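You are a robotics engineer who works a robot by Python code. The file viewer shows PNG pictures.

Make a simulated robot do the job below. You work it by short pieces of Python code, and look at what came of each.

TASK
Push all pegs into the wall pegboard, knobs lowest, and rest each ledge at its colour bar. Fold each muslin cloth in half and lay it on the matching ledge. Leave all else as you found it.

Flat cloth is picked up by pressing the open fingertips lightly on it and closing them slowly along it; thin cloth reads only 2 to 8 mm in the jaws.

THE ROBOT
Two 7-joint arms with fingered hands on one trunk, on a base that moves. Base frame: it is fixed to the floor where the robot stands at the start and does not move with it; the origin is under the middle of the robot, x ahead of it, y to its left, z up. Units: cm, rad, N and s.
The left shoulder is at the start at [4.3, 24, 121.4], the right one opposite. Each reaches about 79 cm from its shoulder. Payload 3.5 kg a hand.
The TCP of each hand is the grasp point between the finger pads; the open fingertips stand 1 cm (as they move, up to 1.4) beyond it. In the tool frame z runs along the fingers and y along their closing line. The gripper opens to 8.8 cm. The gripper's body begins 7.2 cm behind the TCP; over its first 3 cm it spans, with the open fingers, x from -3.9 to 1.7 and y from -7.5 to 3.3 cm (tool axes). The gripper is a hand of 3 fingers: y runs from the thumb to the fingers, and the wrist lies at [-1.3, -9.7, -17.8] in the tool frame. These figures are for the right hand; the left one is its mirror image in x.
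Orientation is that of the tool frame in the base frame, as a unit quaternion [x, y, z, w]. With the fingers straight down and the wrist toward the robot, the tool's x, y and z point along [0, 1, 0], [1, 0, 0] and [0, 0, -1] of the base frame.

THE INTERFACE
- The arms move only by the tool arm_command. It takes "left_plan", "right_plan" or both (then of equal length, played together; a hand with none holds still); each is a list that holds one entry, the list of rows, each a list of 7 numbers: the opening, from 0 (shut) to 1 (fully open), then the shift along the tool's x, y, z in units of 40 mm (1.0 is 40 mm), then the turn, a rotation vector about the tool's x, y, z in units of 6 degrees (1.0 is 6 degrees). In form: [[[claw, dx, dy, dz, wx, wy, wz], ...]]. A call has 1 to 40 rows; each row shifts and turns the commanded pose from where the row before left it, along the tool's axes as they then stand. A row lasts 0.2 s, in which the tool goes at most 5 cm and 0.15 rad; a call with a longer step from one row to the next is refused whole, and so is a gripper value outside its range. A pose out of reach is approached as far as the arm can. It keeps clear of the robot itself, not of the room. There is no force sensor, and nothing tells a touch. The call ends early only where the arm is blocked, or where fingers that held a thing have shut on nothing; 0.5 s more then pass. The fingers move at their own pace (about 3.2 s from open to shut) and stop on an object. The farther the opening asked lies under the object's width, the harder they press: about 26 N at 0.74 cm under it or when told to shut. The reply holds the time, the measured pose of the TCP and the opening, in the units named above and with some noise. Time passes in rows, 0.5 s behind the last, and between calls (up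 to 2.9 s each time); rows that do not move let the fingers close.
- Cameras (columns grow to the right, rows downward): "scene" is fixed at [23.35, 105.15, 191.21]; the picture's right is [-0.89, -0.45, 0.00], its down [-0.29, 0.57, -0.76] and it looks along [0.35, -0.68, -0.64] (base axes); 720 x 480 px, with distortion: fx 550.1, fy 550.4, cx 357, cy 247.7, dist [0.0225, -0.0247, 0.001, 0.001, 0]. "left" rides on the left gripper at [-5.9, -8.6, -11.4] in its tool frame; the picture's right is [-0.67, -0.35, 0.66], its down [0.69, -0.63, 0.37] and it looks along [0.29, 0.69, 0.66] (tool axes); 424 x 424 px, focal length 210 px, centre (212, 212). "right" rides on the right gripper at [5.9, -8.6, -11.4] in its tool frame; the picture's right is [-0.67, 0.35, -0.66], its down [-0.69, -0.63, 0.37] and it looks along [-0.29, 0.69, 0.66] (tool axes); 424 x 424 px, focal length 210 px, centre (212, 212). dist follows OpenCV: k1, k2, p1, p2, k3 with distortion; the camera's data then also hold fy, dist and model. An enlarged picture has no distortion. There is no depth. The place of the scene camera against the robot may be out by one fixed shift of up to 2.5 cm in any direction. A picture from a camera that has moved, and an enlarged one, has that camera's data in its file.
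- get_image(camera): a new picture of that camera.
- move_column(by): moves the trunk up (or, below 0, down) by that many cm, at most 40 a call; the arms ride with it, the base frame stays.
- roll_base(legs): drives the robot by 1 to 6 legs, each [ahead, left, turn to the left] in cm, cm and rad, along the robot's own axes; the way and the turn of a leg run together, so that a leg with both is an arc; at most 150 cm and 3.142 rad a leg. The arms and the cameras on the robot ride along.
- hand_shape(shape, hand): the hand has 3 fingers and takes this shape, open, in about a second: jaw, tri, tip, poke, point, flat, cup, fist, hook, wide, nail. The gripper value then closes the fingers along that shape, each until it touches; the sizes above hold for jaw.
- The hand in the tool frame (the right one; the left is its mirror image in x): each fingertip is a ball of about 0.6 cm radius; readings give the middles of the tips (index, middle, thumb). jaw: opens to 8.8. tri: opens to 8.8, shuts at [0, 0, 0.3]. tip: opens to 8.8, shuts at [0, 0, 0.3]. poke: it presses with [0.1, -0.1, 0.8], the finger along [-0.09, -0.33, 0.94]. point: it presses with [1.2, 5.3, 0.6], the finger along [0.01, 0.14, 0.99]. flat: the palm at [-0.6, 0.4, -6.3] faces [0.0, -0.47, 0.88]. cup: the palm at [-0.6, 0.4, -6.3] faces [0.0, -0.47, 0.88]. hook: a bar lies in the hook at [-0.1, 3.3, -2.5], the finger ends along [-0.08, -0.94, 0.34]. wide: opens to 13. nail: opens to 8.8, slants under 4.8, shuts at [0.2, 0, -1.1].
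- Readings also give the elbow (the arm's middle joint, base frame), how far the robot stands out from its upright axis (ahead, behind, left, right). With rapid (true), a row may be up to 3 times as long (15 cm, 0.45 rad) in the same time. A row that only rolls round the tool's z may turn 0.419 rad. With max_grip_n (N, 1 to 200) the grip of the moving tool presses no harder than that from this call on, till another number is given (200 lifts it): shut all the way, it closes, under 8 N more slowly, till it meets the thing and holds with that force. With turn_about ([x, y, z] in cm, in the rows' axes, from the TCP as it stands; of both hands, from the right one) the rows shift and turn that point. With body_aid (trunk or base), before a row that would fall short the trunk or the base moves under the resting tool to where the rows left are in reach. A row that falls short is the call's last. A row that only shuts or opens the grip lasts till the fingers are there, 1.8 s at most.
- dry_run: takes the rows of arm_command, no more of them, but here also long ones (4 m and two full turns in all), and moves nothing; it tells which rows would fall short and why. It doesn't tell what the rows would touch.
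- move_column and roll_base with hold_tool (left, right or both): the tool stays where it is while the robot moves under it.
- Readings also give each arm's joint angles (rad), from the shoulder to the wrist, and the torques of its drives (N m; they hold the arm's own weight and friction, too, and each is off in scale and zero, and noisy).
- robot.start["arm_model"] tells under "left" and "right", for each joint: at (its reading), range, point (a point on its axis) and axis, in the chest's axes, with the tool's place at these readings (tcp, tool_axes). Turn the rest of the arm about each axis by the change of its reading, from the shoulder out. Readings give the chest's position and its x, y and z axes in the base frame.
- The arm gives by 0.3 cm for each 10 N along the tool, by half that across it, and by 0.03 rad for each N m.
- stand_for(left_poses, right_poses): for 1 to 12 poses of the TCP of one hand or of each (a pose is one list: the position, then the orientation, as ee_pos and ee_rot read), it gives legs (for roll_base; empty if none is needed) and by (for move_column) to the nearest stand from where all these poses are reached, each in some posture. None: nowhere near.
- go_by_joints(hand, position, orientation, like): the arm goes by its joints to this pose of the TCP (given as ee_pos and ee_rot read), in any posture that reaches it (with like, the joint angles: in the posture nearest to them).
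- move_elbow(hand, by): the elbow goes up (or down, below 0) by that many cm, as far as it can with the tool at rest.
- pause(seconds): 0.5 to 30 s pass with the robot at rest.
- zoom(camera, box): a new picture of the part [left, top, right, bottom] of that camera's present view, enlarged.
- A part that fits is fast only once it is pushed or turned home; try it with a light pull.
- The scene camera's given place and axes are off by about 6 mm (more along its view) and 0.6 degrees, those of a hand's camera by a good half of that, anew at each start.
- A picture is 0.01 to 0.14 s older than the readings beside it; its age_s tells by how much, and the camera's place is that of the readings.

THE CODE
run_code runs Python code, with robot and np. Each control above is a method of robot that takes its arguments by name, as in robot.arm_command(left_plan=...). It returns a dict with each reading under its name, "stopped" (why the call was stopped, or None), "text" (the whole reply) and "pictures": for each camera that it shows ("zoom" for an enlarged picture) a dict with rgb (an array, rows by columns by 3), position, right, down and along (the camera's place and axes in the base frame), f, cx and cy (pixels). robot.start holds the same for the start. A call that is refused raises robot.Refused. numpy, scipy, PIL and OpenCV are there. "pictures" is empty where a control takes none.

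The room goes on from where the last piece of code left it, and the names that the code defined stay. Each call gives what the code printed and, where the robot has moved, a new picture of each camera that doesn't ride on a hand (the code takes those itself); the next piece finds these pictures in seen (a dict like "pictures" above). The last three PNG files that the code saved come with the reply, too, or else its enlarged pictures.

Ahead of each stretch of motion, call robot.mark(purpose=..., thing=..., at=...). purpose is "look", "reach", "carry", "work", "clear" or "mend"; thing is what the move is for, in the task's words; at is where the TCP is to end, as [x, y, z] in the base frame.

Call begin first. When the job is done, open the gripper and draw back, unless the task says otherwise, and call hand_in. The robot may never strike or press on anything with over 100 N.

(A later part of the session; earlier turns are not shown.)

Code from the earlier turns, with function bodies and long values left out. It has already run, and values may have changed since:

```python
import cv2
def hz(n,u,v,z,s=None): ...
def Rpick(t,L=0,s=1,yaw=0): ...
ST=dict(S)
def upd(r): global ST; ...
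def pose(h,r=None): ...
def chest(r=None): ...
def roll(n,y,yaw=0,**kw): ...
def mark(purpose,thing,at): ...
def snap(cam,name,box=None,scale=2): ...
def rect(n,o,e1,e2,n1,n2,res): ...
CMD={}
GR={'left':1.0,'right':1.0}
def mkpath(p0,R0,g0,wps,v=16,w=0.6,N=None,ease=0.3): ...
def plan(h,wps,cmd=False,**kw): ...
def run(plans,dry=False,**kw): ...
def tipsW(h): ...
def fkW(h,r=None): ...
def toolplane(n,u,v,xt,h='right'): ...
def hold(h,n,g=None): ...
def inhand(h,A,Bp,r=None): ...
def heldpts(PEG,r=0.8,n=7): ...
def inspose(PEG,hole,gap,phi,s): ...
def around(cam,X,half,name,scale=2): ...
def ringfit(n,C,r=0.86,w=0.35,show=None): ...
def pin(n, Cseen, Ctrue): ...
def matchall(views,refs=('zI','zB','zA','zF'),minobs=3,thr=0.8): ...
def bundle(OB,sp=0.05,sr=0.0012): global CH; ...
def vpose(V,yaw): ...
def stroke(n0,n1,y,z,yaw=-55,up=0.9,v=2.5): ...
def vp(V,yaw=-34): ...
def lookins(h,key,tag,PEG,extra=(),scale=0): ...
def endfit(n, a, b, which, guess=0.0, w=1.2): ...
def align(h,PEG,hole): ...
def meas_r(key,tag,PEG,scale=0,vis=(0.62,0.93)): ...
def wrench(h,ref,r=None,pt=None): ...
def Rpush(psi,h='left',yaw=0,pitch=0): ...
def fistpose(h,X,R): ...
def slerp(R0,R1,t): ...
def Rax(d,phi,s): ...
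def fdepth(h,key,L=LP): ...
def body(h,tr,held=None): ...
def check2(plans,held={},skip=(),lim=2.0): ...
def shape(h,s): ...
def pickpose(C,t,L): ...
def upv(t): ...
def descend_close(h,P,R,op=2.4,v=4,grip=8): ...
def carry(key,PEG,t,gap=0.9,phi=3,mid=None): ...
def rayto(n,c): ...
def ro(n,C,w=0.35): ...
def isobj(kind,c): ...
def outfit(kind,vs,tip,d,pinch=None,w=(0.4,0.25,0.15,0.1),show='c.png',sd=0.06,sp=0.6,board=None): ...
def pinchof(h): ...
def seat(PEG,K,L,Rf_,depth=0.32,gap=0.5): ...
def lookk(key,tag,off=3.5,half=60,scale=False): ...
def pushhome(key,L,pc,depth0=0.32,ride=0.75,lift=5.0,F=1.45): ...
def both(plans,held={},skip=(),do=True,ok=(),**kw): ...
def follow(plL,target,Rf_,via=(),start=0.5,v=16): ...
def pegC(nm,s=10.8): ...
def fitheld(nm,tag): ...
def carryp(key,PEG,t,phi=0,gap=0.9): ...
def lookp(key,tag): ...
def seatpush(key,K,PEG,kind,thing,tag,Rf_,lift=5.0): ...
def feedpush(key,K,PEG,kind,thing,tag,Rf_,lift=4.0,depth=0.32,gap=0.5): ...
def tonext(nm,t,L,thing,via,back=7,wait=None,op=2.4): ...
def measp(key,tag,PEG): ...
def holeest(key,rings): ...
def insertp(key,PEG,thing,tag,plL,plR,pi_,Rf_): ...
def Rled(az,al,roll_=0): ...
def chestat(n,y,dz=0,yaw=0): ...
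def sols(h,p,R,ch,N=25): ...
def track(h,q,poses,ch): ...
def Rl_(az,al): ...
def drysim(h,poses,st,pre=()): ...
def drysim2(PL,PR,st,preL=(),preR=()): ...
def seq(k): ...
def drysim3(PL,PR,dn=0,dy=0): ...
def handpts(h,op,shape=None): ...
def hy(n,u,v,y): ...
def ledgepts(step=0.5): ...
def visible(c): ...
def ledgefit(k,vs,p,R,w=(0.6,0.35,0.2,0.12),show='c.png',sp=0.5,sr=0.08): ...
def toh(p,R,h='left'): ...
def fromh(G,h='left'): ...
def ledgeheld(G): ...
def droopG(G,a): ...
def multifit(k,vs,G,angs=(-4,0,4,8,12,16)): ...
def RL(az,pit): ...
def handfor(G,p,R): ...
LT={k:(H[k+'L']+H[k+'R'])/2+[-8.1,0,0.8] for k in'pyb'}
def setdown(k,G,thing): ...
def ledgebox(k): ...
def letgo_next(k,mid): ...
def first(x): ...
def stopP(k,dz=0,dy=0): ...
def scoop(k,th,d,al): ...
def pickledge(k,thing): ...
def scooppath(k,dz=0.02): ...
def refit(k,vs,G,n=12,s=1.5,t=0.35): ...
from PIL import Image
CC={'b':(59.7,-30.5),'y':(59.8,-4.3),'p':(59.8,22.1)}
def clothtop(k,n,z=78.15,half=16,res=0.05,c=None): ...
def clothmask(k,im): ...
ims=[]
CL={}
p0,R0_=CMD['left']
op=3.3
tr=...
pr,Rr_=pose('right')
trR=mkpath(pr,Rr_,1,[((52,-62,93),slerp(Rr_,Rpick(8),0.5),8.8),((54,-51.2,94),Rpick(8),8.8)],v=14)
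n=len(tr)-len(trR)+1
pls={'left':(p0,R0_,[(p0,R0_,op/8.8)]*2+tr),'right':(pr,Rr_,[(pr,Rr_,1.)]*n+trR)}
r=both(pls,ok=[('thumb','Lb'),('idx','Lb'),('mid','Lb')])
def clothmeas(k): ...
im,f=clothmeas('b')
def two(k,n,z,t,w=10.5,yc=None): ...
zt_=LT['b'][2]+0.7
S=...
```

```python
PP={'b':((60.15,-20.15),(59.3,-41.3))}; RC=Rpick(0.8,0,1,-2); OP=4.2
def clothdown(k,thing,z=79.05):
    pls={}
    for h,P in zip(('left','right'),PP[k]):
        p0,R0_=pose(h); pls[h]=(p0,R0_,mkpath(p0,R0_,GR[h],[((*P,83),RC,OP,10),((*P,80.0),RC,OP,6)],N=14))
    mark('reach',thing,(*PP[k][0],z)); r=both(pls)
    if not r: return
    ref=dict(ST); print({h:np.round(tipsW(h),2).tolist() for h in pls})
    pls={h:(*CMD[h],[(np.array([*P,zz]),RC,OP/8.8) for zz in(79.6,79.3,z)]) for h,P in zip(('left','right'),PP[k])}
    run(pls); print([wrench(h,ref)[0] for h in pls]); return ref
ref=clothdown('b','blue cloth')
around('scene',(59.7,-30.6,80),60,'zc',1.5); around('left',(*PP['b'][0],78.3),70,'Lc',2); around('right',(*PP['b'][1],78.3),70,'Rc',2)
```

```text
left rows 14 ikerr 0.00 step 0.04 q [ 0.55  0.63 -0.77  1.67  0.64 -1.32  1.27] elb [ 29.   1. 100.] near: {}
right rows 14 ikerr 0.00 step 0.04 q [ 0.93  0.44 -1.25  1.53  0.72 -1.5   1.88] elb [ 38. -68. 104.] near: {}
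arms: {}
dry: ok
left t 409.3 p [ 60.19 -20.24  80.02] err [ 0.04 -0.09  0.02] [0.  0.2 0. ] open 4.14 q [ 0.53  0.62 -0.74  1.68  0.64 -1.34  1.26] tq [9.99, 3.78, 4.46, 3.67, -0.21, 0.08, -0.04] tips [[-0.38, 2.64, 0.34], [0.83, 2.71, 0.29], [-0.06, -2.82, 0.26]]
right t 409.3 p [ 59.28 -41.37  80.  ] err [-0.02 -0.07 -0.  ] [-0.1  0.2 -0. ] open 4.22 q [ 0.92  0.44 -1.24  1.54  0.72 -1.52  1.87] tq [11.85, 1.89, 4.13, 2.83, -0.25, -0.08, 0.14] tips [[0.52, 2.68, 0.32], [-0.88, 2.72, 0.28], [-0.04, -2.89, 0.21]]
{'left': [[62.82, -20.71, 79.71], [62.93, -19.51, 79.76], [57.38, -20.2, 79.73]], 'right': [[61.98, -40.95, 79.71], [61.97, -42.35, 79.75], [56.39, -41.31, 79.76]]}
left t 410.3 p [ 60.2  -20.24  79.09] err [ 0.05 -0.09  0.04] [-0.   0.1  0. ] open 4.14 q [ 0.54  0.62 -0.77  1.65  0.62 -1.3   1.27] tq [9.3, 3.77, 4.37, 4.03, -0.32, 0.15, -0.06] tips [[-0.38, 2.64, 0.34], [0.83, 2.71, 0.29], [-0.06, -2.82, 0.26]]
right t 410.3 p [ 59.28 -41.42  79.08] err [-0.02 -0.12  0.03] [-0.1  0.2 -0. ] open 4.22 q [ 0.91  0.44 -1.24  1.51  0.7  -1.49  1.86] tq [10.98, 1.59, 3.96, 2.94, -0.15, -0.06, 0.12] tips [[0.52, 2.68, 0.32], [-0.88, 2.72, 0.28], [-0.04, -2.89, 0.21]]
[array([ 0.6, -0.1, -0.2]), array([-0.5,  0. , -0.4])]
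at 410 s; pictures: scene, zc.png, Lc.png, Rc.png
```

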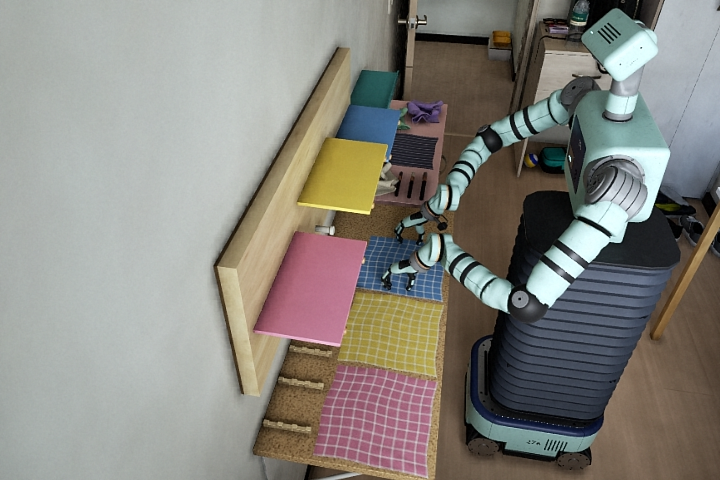

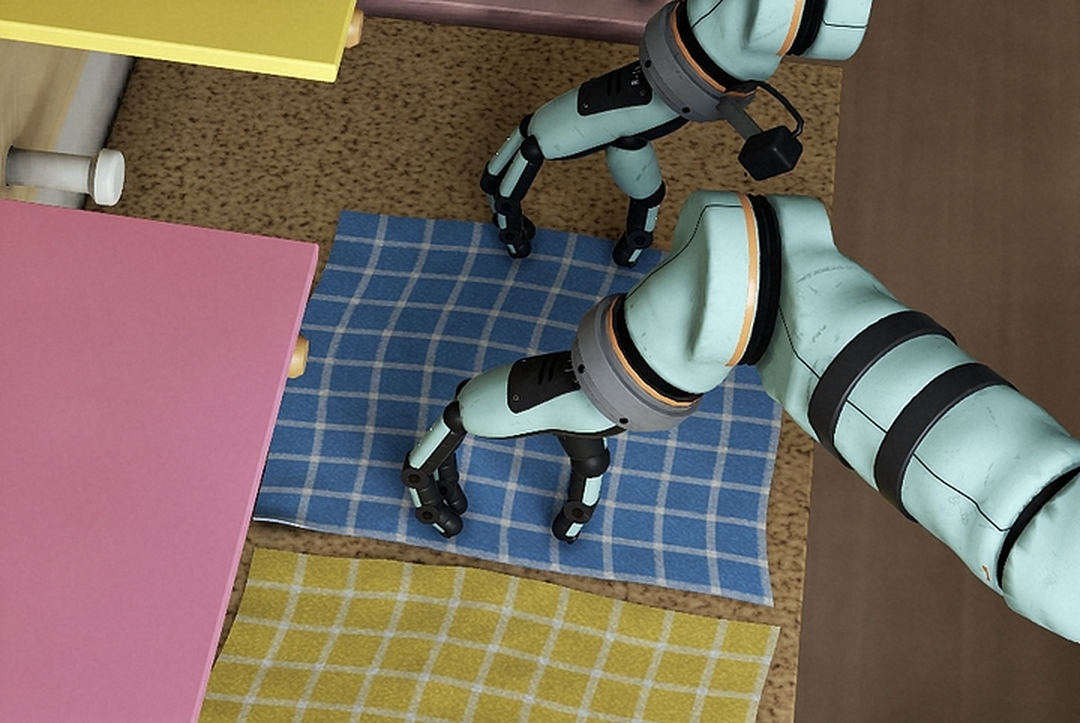

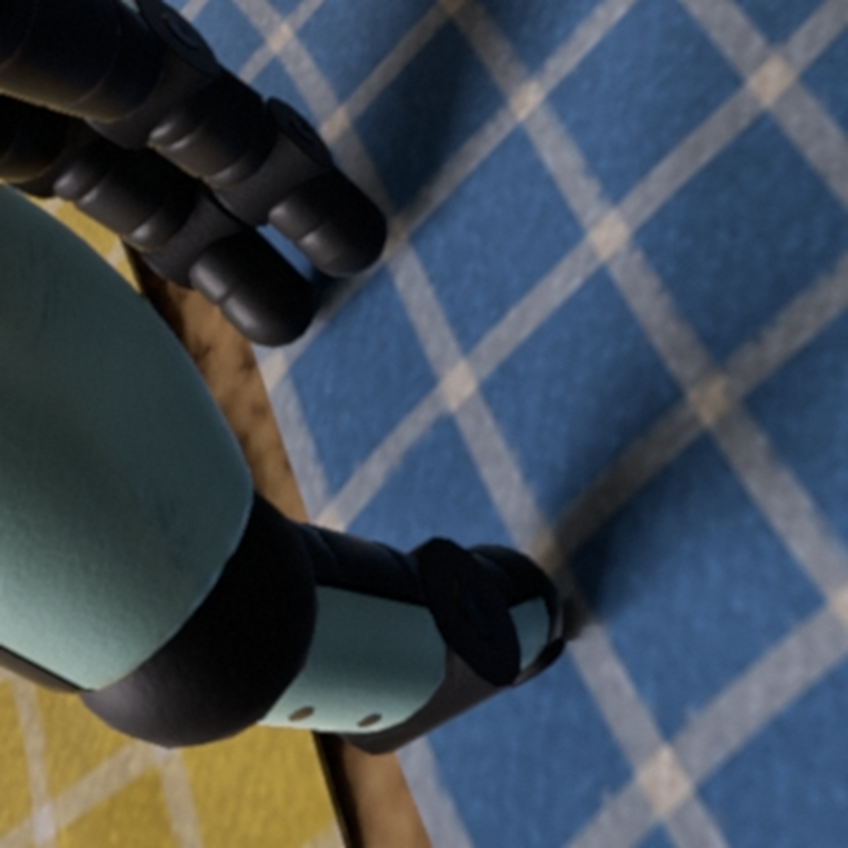

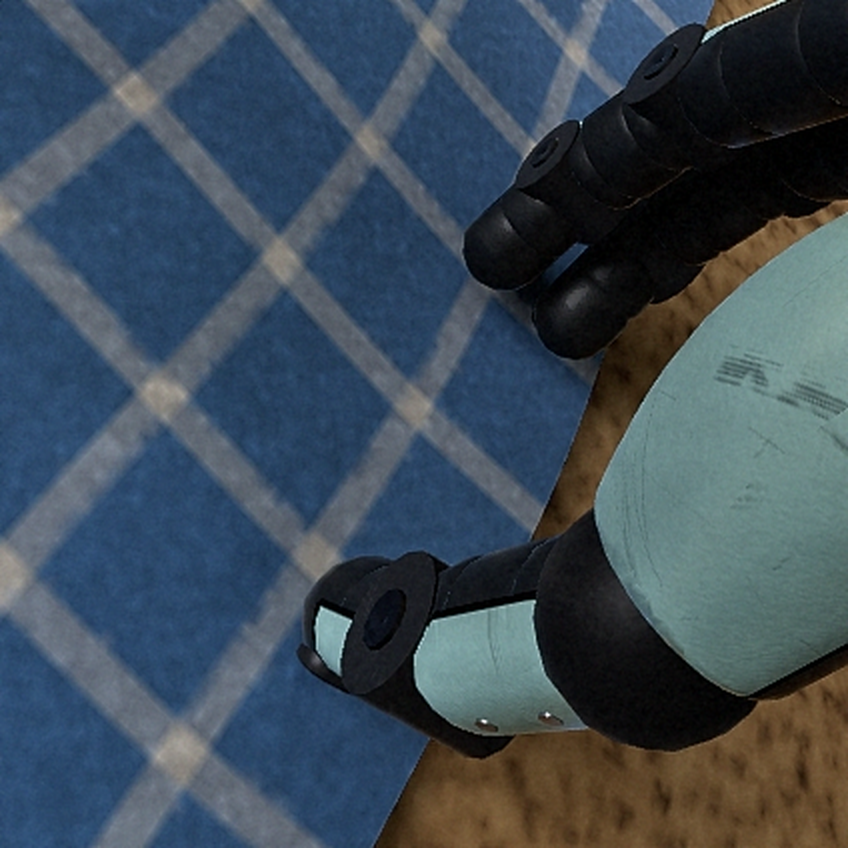

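```python
for z in(77.9,78.1,78.3): print(hz('Lc',457,386,z),hz('Rc',415,407,z))
def dz(d,op=OP):
    pls={h:(*CMD[h],[(CMD[h][0]+[0,0,d],CMD[h][1],op/8.8)]) for h in('left','right')}; run(pls); print([wrench(h,ref)[0] for h in pls])
dz(-0.25)
```

```text
[ 60.574 -20.645  77.9  ] [ 59.666 -41.198  77.9  ]
[ 60.422 -20.727  78.1  ] [ 59.522 -41.099  78.1  ]
[ 60.27 -20.81  78.3 ] [ 59.378 -41.     78.3  ]
left t 410.9 p [ 60.18 -20.22  78.99] err [ 0.03 -0.07  0.19] [-0.   0.1  0. ] open 4.14 q [ 0.54  0.62 -0.77  1.64  0.62 -1.3   1.26] tq [8.12, 2.99, 3.05, 2.66, 0.07, -0.03, -0.07] tips [[-0.38, 2.64, 0.34], [0.83, 2.71, 0.29], [-0.1, -2.72, 0.21]]
right t 410.9 p [ 59.26 -41.4   79.05] err [-0.04 -0.1   0.25] [-0.   0.1  0. ] open 4.22 q [ 0.92  0.44 -1.26  1.5   0.7  -1.48  1.87] tq [10.21, 1.73, 2.61, 1.98, 0.23, 0.27, 0.14] tips [[0.52, 2.68, 0.32], [-0.88, 2.72, 0.28], [-0.04, -2.89, 0.21]]
[array([ 0.2, -0.5, -4.6]), array([ 1.1,  1.6, -6.3])]
at 411 s; pictures: scene
```

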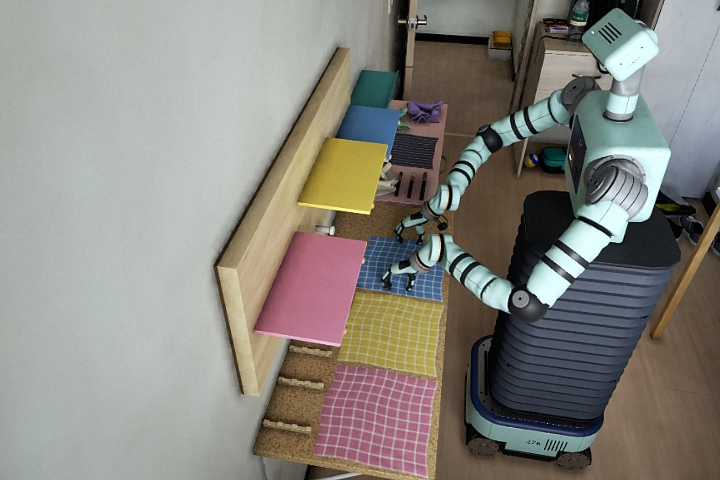

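```python
def clothpinch(thing,**kw):
    ops=[3.7,3.2,2.7,2.2,1.7,0,0]
    mark('work',thing,CMD['left'][0])
    run({h:(*CMD[h],[(*CMD[h],o/8.8) for o in ops]) for h in('left','right')},**kw); print([wrench(h,ref)[0] for h in('left','right')])
clothpinch('blue cloth',max_grip_n=12)
around('scene',(59.7,-30.6,80),60,'zc',1.5); around('left',(*PP['b'][0],79),80,'Lc',2); around('right',(*PP['b'][1],79),80,'Rc',2)
```

```text
left t 414.8 p [ 60.15 -20.22  78.88] err [-0.   -0.07  0.08] [-0.   0.1  0. ] open 0.0 q [ 0.54  0.62 -0.77  1.64  0.62 -1.29  1.26] tq [9.23, 3.58, 4.07, 3.14, -0.36, -0.19, -0.06] tips [[-0.8, -0.18, 0.21], [0.94, 0.93, 0.19], [0.09, 0.48, 0.18]]
right t 414.8 p [ 59.22 -41.34  78.98] err [-0.08 -0.04  0.18] [0.  0.2 0. ] open 0.78 q [ 0.92  0.44 -1.26  1.51  0.7  -1.48  1.87] tq [10.15, 2.64, 3.33, 1.63, -0.16, -0.15, 0.01] tips [[0.47, 0.8, 0.24], [-0.93, 0.67, 0.17], [0.03, -0.51, -0.04]]
[array([ 0.5,  1. , -1.5]), array([ 1.6, -0.5, -4.4])]
at 415 s; pictures: scene, zc.png, Lc.png, Rc.png
```

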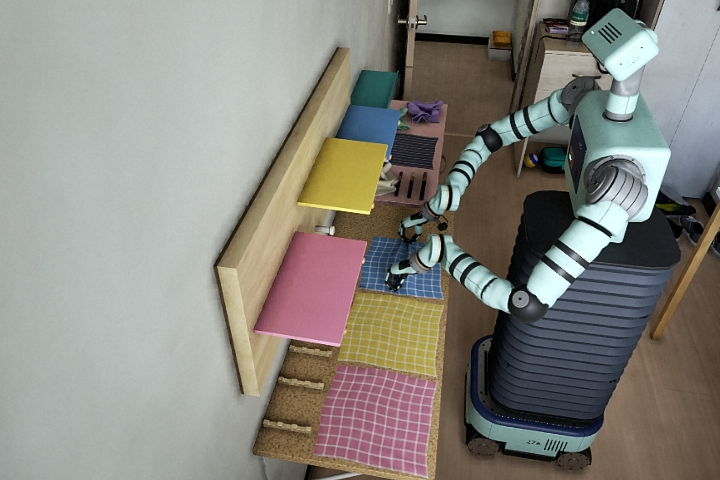

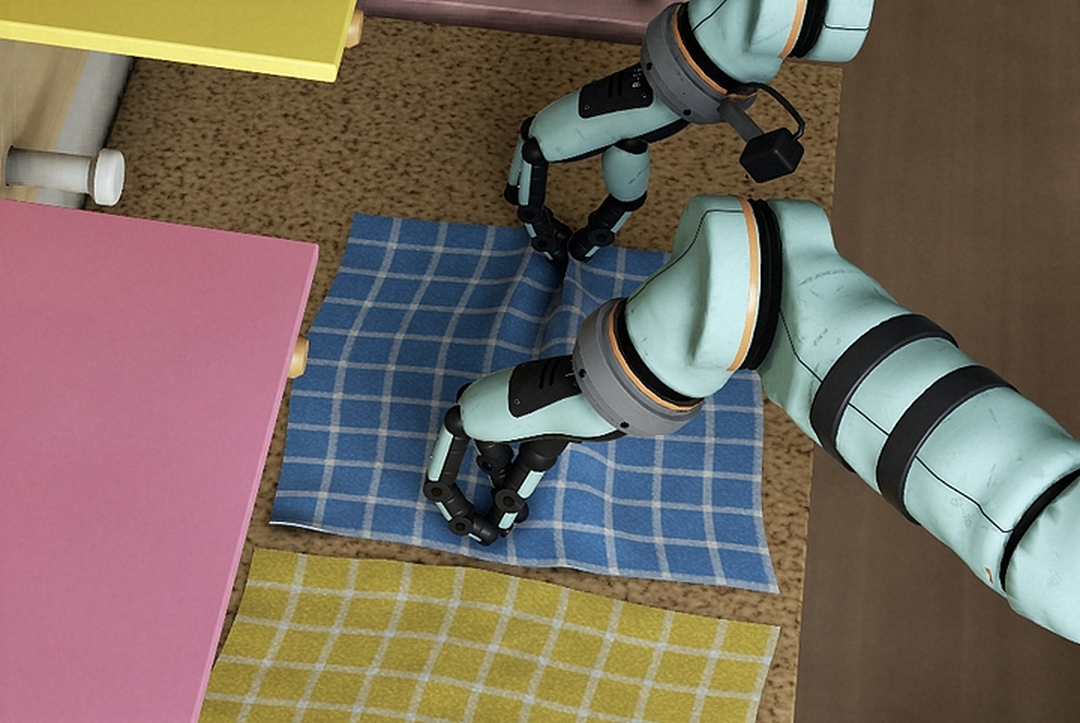

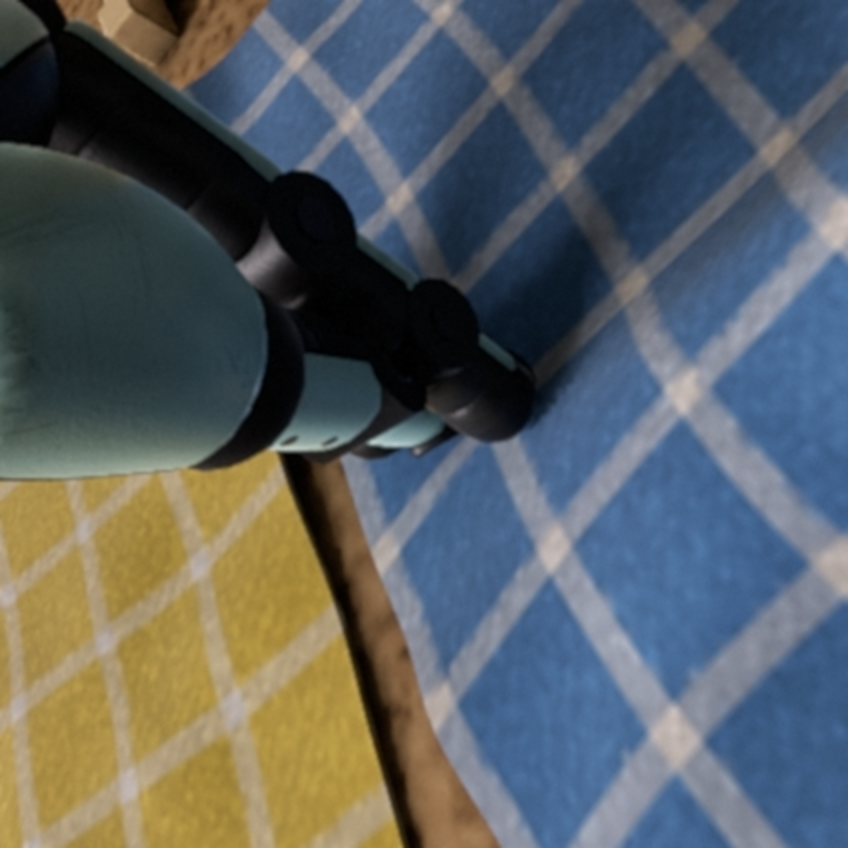

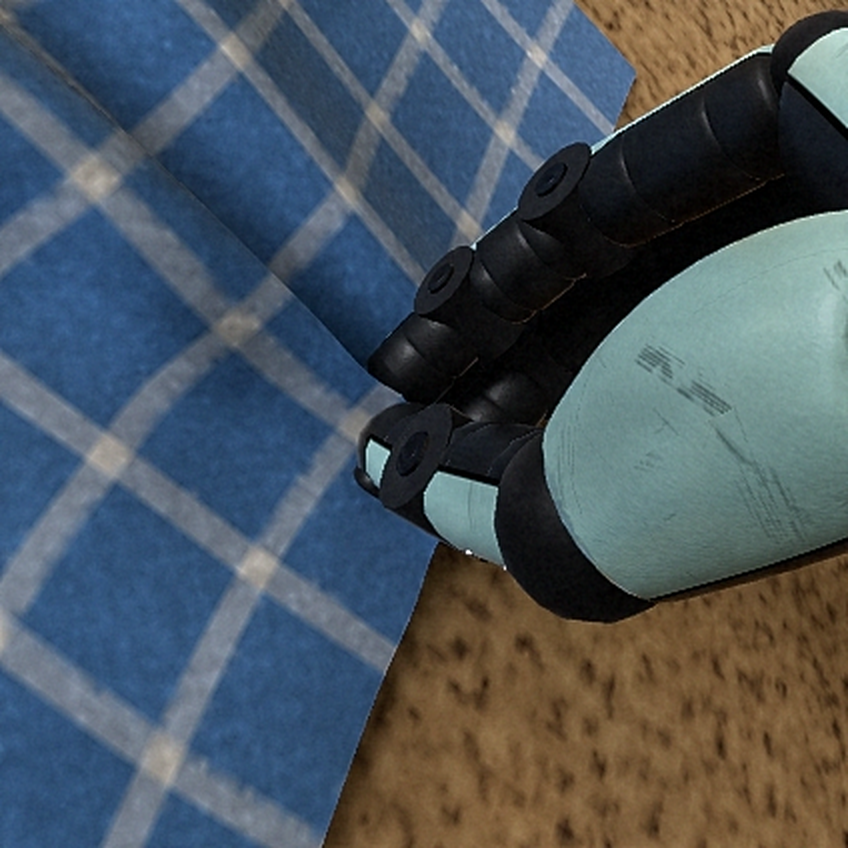

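```python
mark('carry','blue cloth',CMD['left'][0]+[0,0,3])
pls={h:plan(h,[(CMD[h][0]+[0,0,3],CMD[h][1],0,4)],cmd=True) for h in('left','right')}; r=run(pls)
around('scene',(59.7,-30.6,80),60,'zc',1.5); around('left',(*PP['b'][0],80),80,'Lc',2); around('right',(*PP['b'][1],80),80,'Rc',2)
```

```text
left t 416.7 p [ 60.15 -20.19  81.81] err [-0.   -0.04  0.01] [-0.   0.1  0. ] open 0.0 q [ 0.55  0.64 -0.74  1.73  0.69 -1.4   1.28] tq [9.5, 3.57, 4.54, 3.59, -0.25, 0.08, -0.06] tips [[-0.51, 0.01, 0.22], [0.99, 1.15, 0.34], [0.24, 0.17, 0.11]]
right t 416.7 p [ 59.24 -41.39  81.74] err [-0.06 -0.09 -0.06] [-0.1  0.2 -0. ] open 0.63 q [ 0.93  0.46 -1.22  1.59  0.76 -1.57  1.88] tq [12.03, 1.78, 4.36, 2.35, -0.37, -0.04, 0.08] tips [[0.59, 0.66, 0.29], [-0.94, 0.64, 0.22], [0.03, -0.51, -0.04]]
at 417 s; pictures: scene, zc.png, Lc.png, Rc.png
```

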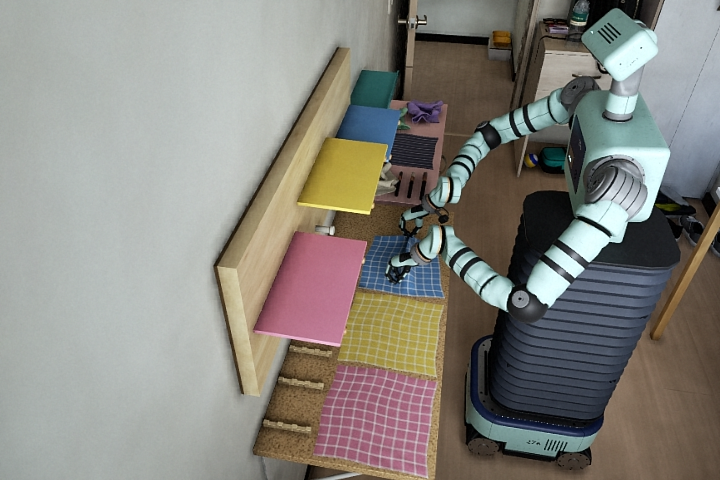

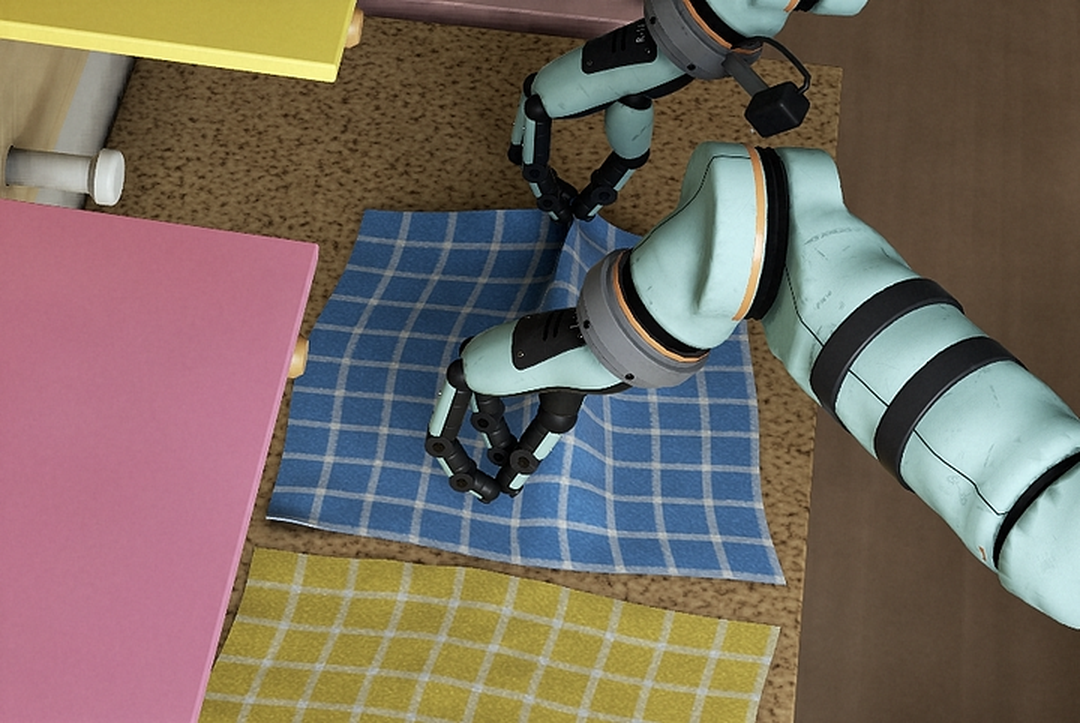

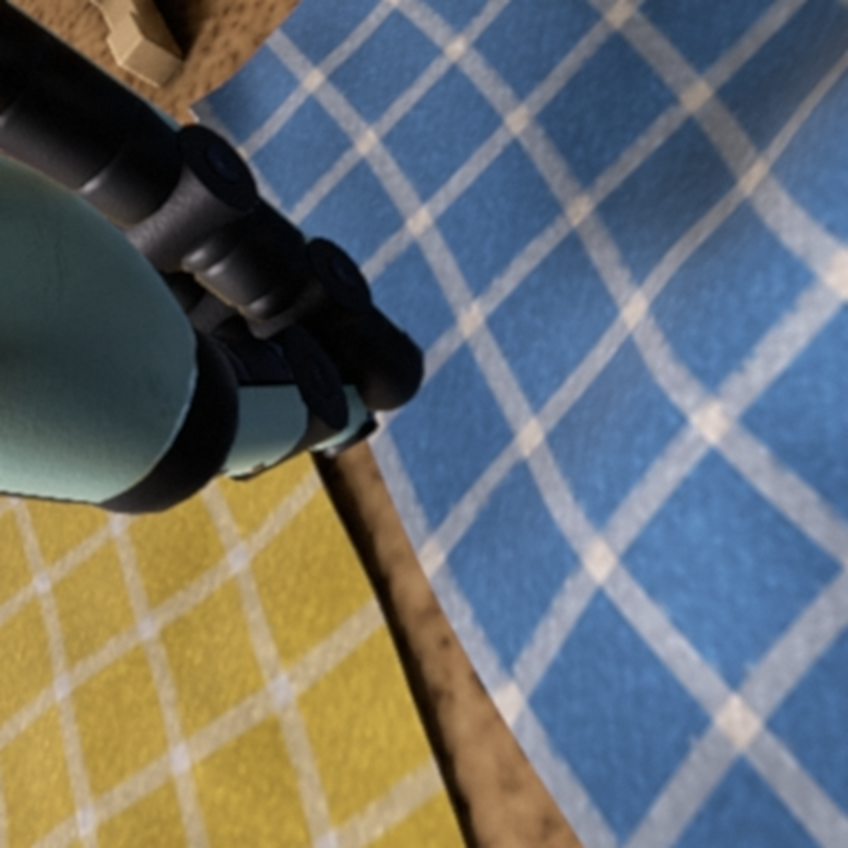

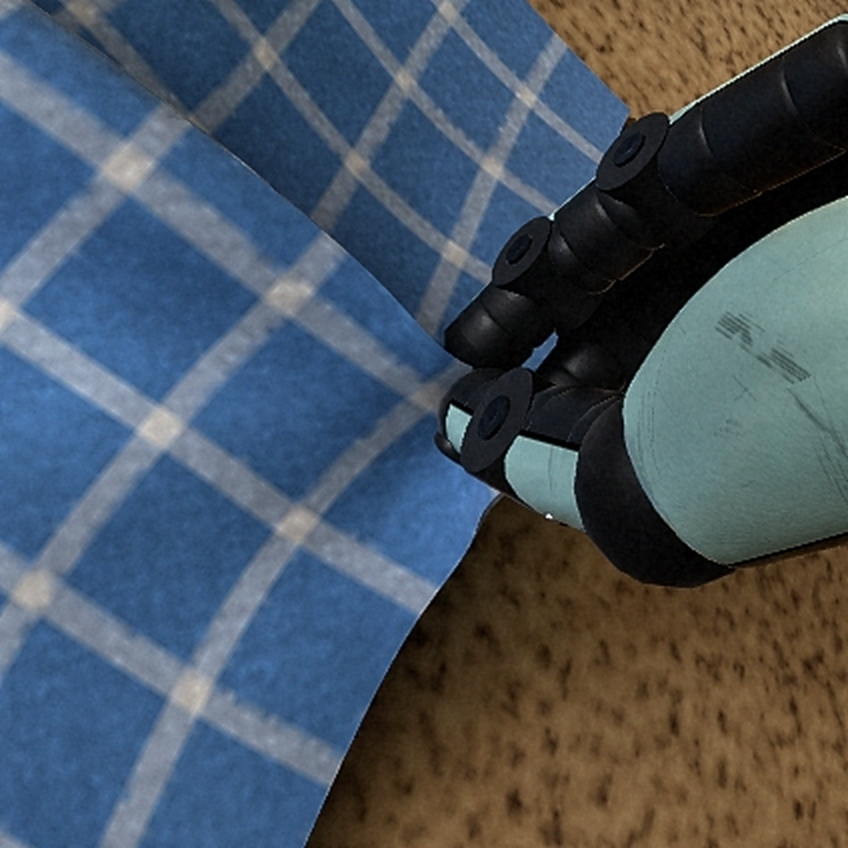

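```python
im,f=clothmeas('b'); Image.fromarray(im).resize((1280,1280),Image.BICUBIC).save('c.png')
for uv in[(600,562),(530,438),(470,320),(737,715),(425,560),(512,698),(710,420),(633,310)]: print(uv,hz('Lc',*uv,78.2),hz('Lc',*uv,78.7))
```

```text
(600, 562) [ 57.81  -20.573  78.2  ] [ 57.587 -20.745  78.7  ]
(530, 438) [ 59.942 -20.734  78.2  ] [ 59.645 -20.901  78.7  ]
(470, 320) [ 62.293 -21.014  78.2  ] [ 61.915 -21.171  78.7  ]
(737, 715) [ 55.3   -20.953  78.2  ] [ 55.164 -21.112  78.7  ]
(425, 560) [ 59.63  -18.202  78.2  ] [ 59.344 -18.456  78.7  ]
(512, 698) [ 57.175 -18.395  78.2  ] [ 56.974 -18.642  78.7  ]
(710, 420) [ 58.293 -23.002  78.2  ] [ 58.054 -23.09   78.7  ]
(633, 310) [ 60.334 -23.174  78.2  ] [ 60.024 -23.256  78.7  ]
at 417 s; pictures: c.png
```

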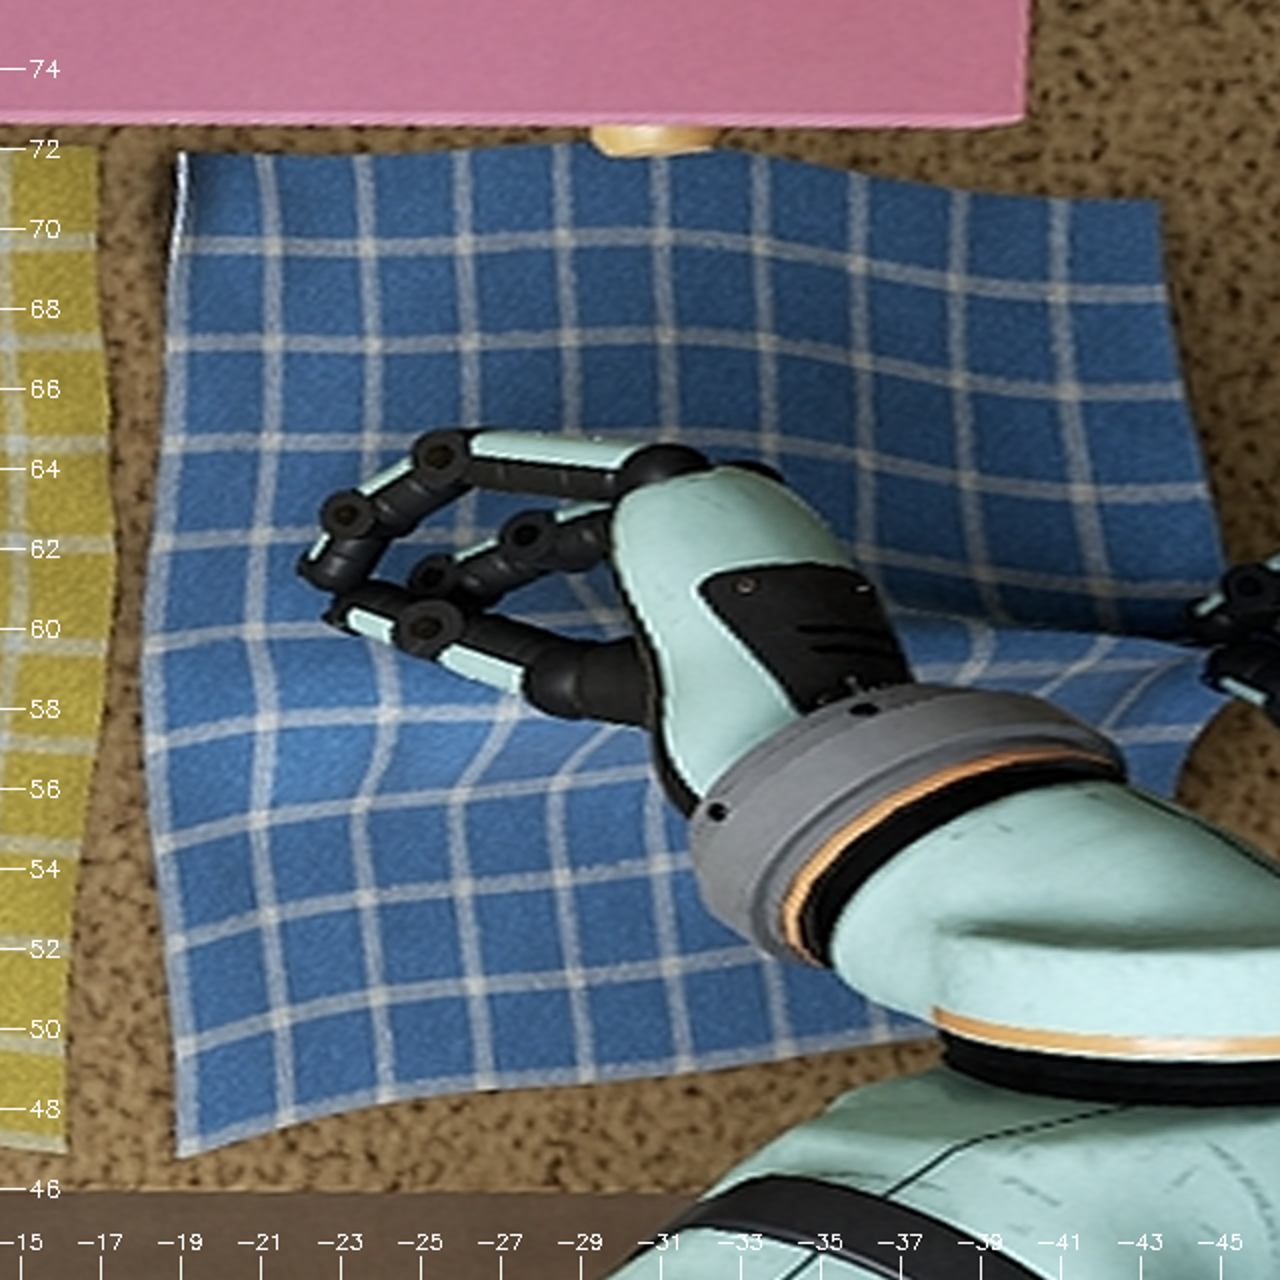

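```python
P=np.array([59.65,-20.4]); p0,R0_=CMD['left']; mark('mend','blue cloth',(*P,78.7))
tr=[(np.array([*P,z]),RC,OP/8.8) for z in(81.6,81.3,81.0,80.7,80.4,80.1,79.8,79.5,79.2,78.95,78.72)]
ref=dict(ST); run({'left':(p0,R0_,tr)}); print(wrench('left',ref)[0])
ops=[3.7,3.2,2.7,2.2,1.7,0,0]; zs=np.linspace(78.72,78.64,7)
run({'left':(*CMD['left'],[(np.array([*P,z]),RC,o/8.8) for o,z in zip(ops,zs)])},max_grip_n=7); print(wrench('left',ref)[0])
around('scene',(59.7,-30.6,80),60,'zc',1.5); around('left',(*P,79),80,'Lc',2)
```

```text
left t 419.4 p [ 59.74 -20.48  78.98] err [ 0.09 -0.08  0.26] [0.  0.2 0. ] open 4.29 q [ 0.53  0.61 -0.76  1.66  0.61 -1.31  1.27] tq [7.37, 2.54, 2.49, 2.2, 0.09, -0.11, -0.08] tips [[-0.55, 2.7, 0.33], [0.93, 2.7, 0.24], [0.09, -2.81, 0.2]]
[ 0.3 -0.4 -6. ]
left t 421.7 p [ 59.9  -20.52  78.97] err [ 0.25 -0.12  0.33] [ 0.1 -0.3  0. ] open 2.07 q [ 0.52  0.61 -0.76  1.66  0.6  -1.3   1.27] tq [4.77, 3.03, 0.95, 2.34, 0.81, -0.25, -0.01] tips [[-0.51, 1.1, 0.02], [0.94, 1.97, 0.27], [-0.13, -0.87, 0.06]]
[-4.5 -0.6 -6.8]
at 422 s; pictures: scene, zc.png, Lc.png
```

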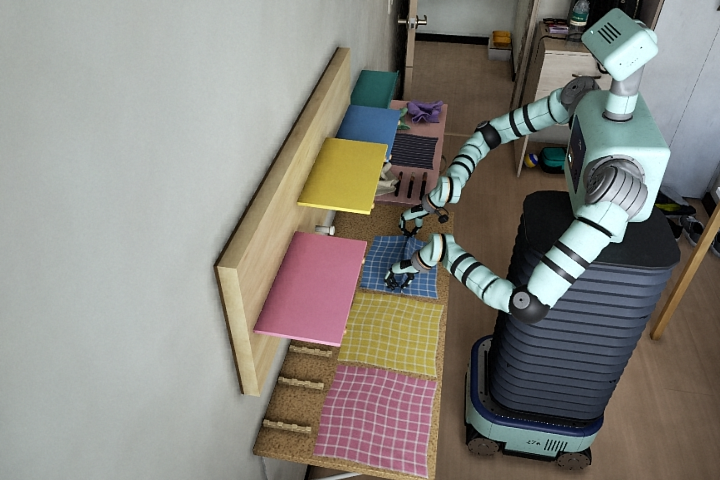

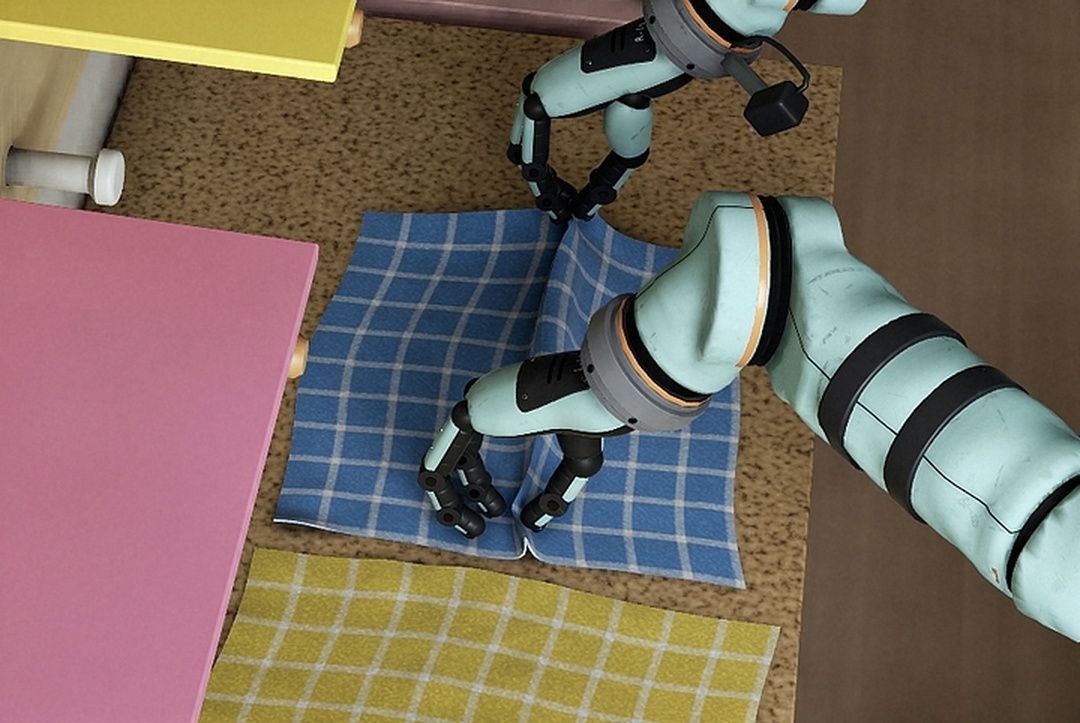

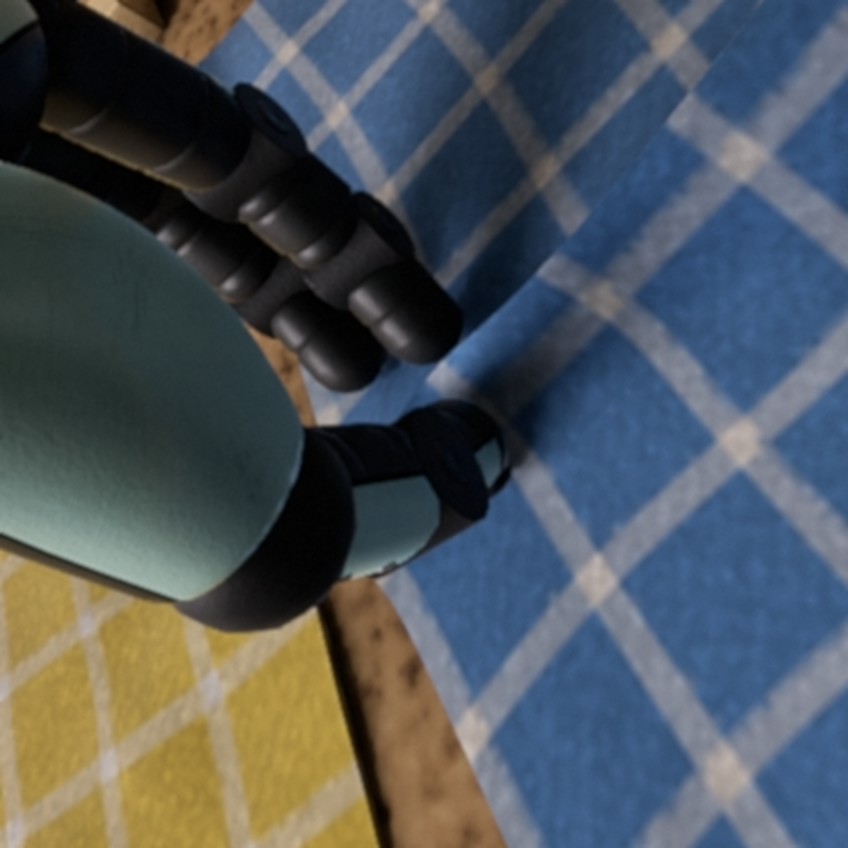

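```python
p0,R0_=CMD['left']
run({'left':(p0,R0_,[(p0+[0,0,0.1],R0_,0.),(p0+[0,0,0.2],R0_,0.),(p0+[0,0,0.2],R0_,0.),(p0+[0,0,0.2],R0_,0.)])},max_grip_n=9); print(wrench('left',ref)[0])
around('scene',(59.7,-30.6,80),60,'zc',1.5); around('left',(*P,79),80,'Lc',2)
```

```text
left t 422.6 p [ 59.76 -20.5   78.96] err [ 0.11 -0.1   0.12] [-0.   0.1  0. ] open 1.37 q [ 0.52  0.61 -0.76  1.66  0.61 -1.31  1.27] tq [7.9, 3.03, 3.21, 3.22, 0.17, -0.22, -0.05] tips [[-0.47, 0.8, 0.23], [0.89, 1.29, 0.22], [-0.05, -0.54, 0.02]]
[-3.1  0.4 -1.3]
at 423 s; pictures: scene, zc.png, Lc.png
```

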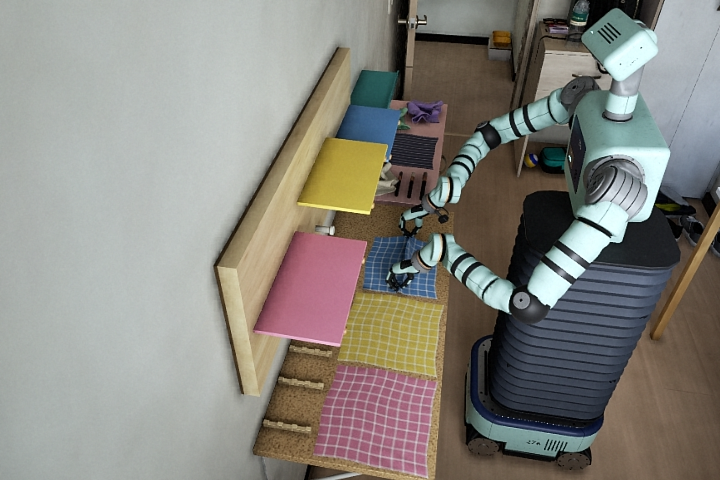

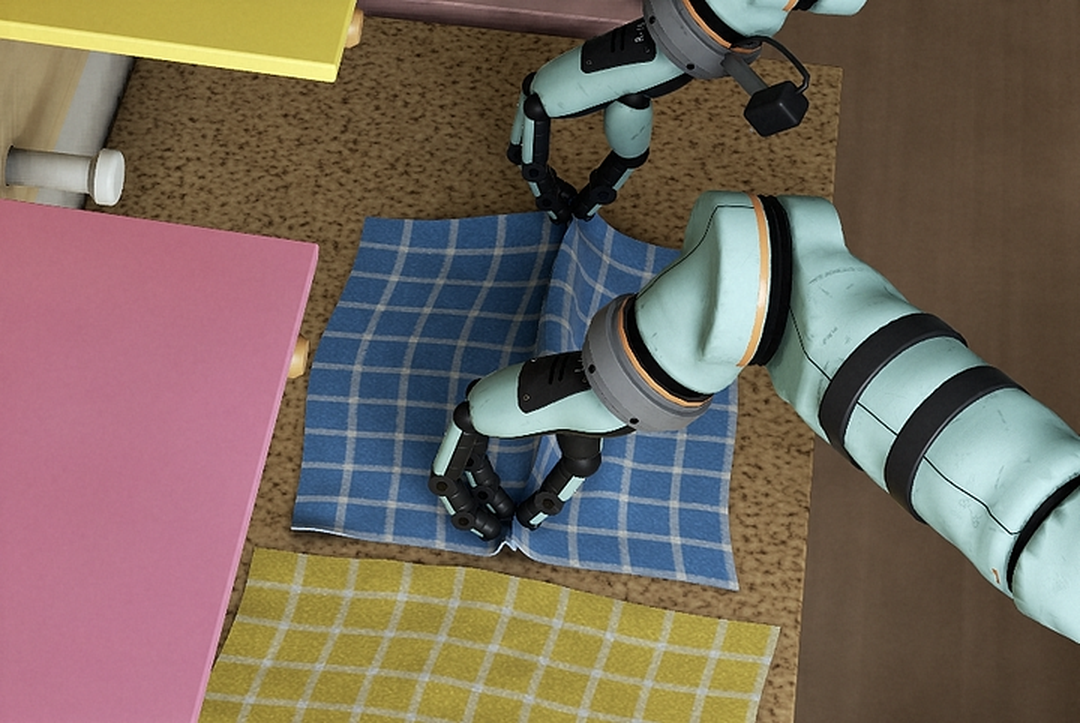

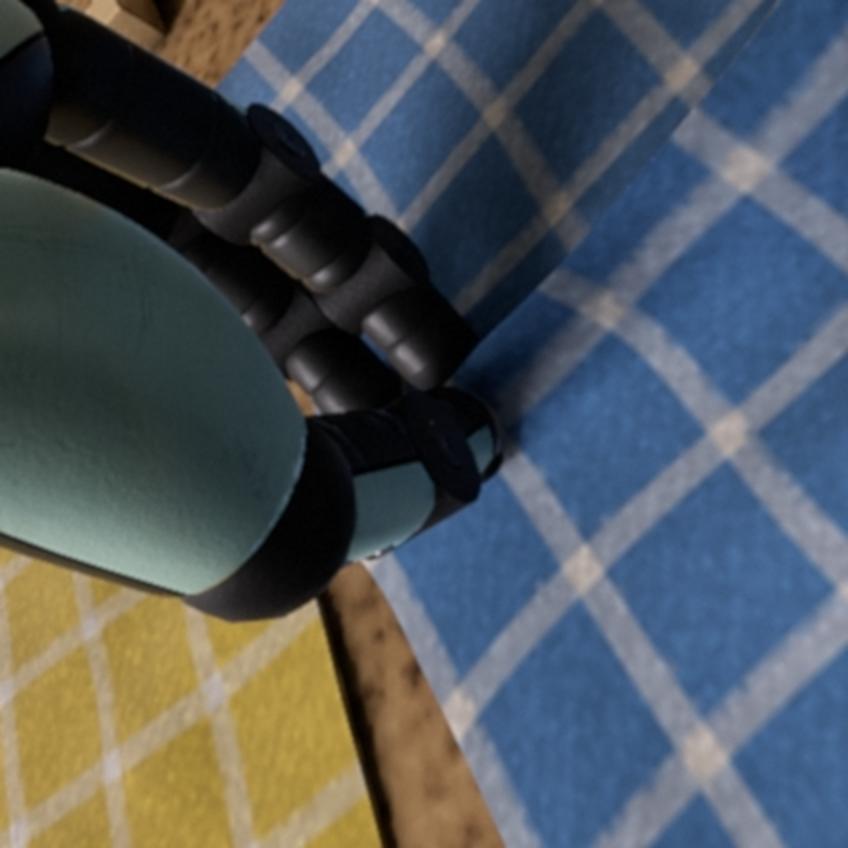

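```python
mark('work','blue cloth',(59.6,-20.4,94))
pL,RL_=CMD['left']; pR,RR_=CMD['right']
trL=mkpath(pL,RL_,0,[(pL+[0,0,0.3],RL_,0,0.8),((59.6,-20.4,81.8),RL_,0,5),((59.5,-20.4,94),Rpick(6),0,9)])
trR=[]
for p,R,g in trL: trR.append((np.array([59.3+0.2*max(0,p[2]-81.8)/12,-41.3,max(pR[2],p[2])]),R,0.))
r=run({'left':(pL,RL_,trL),'right':(pR,RR_,trR)})
around('scene',(59.7,-30.6,87),60,'zc',1.5); snap('left','Lc'); snap('right','Rc')
```

```text
left t 425.6 p [ 59.62 -20.47  94.02] err [ 0.12 -0.07  0.02] [0.1 0.2 0.2] open 0.63 q [ 0.61  0.68 -0.59  2.03  0.89 -1.8   1.46] tq [10.39, 3.2, 4.42, 3.07, -0.33, 0.01, -0.02] tips [[-0.52, 0.73, 0.23], [0.9, 0.76, 0.15], [-0.01, -0.44, 0.07]]
right t 425.6 p [ 59.51 -41.36  93.93] err [ 0.   -0.06 -0.07] [ 0.   0.  -0.3] open 0.63 q [ 1.04  0.56 -1.09  1.87  0.98 -1.87  1.96] tq [12.11, 2.28, 4.72, 1.93, -0.38, -0.12, 0.09] tips [[0.63, 0.67, 0.24], [-0.94, 0.64, 0.22], [0.03, -0.51, -0.04]]
at 426 s; pictures: scene, zc.png, Lc.png, Rc.png
```

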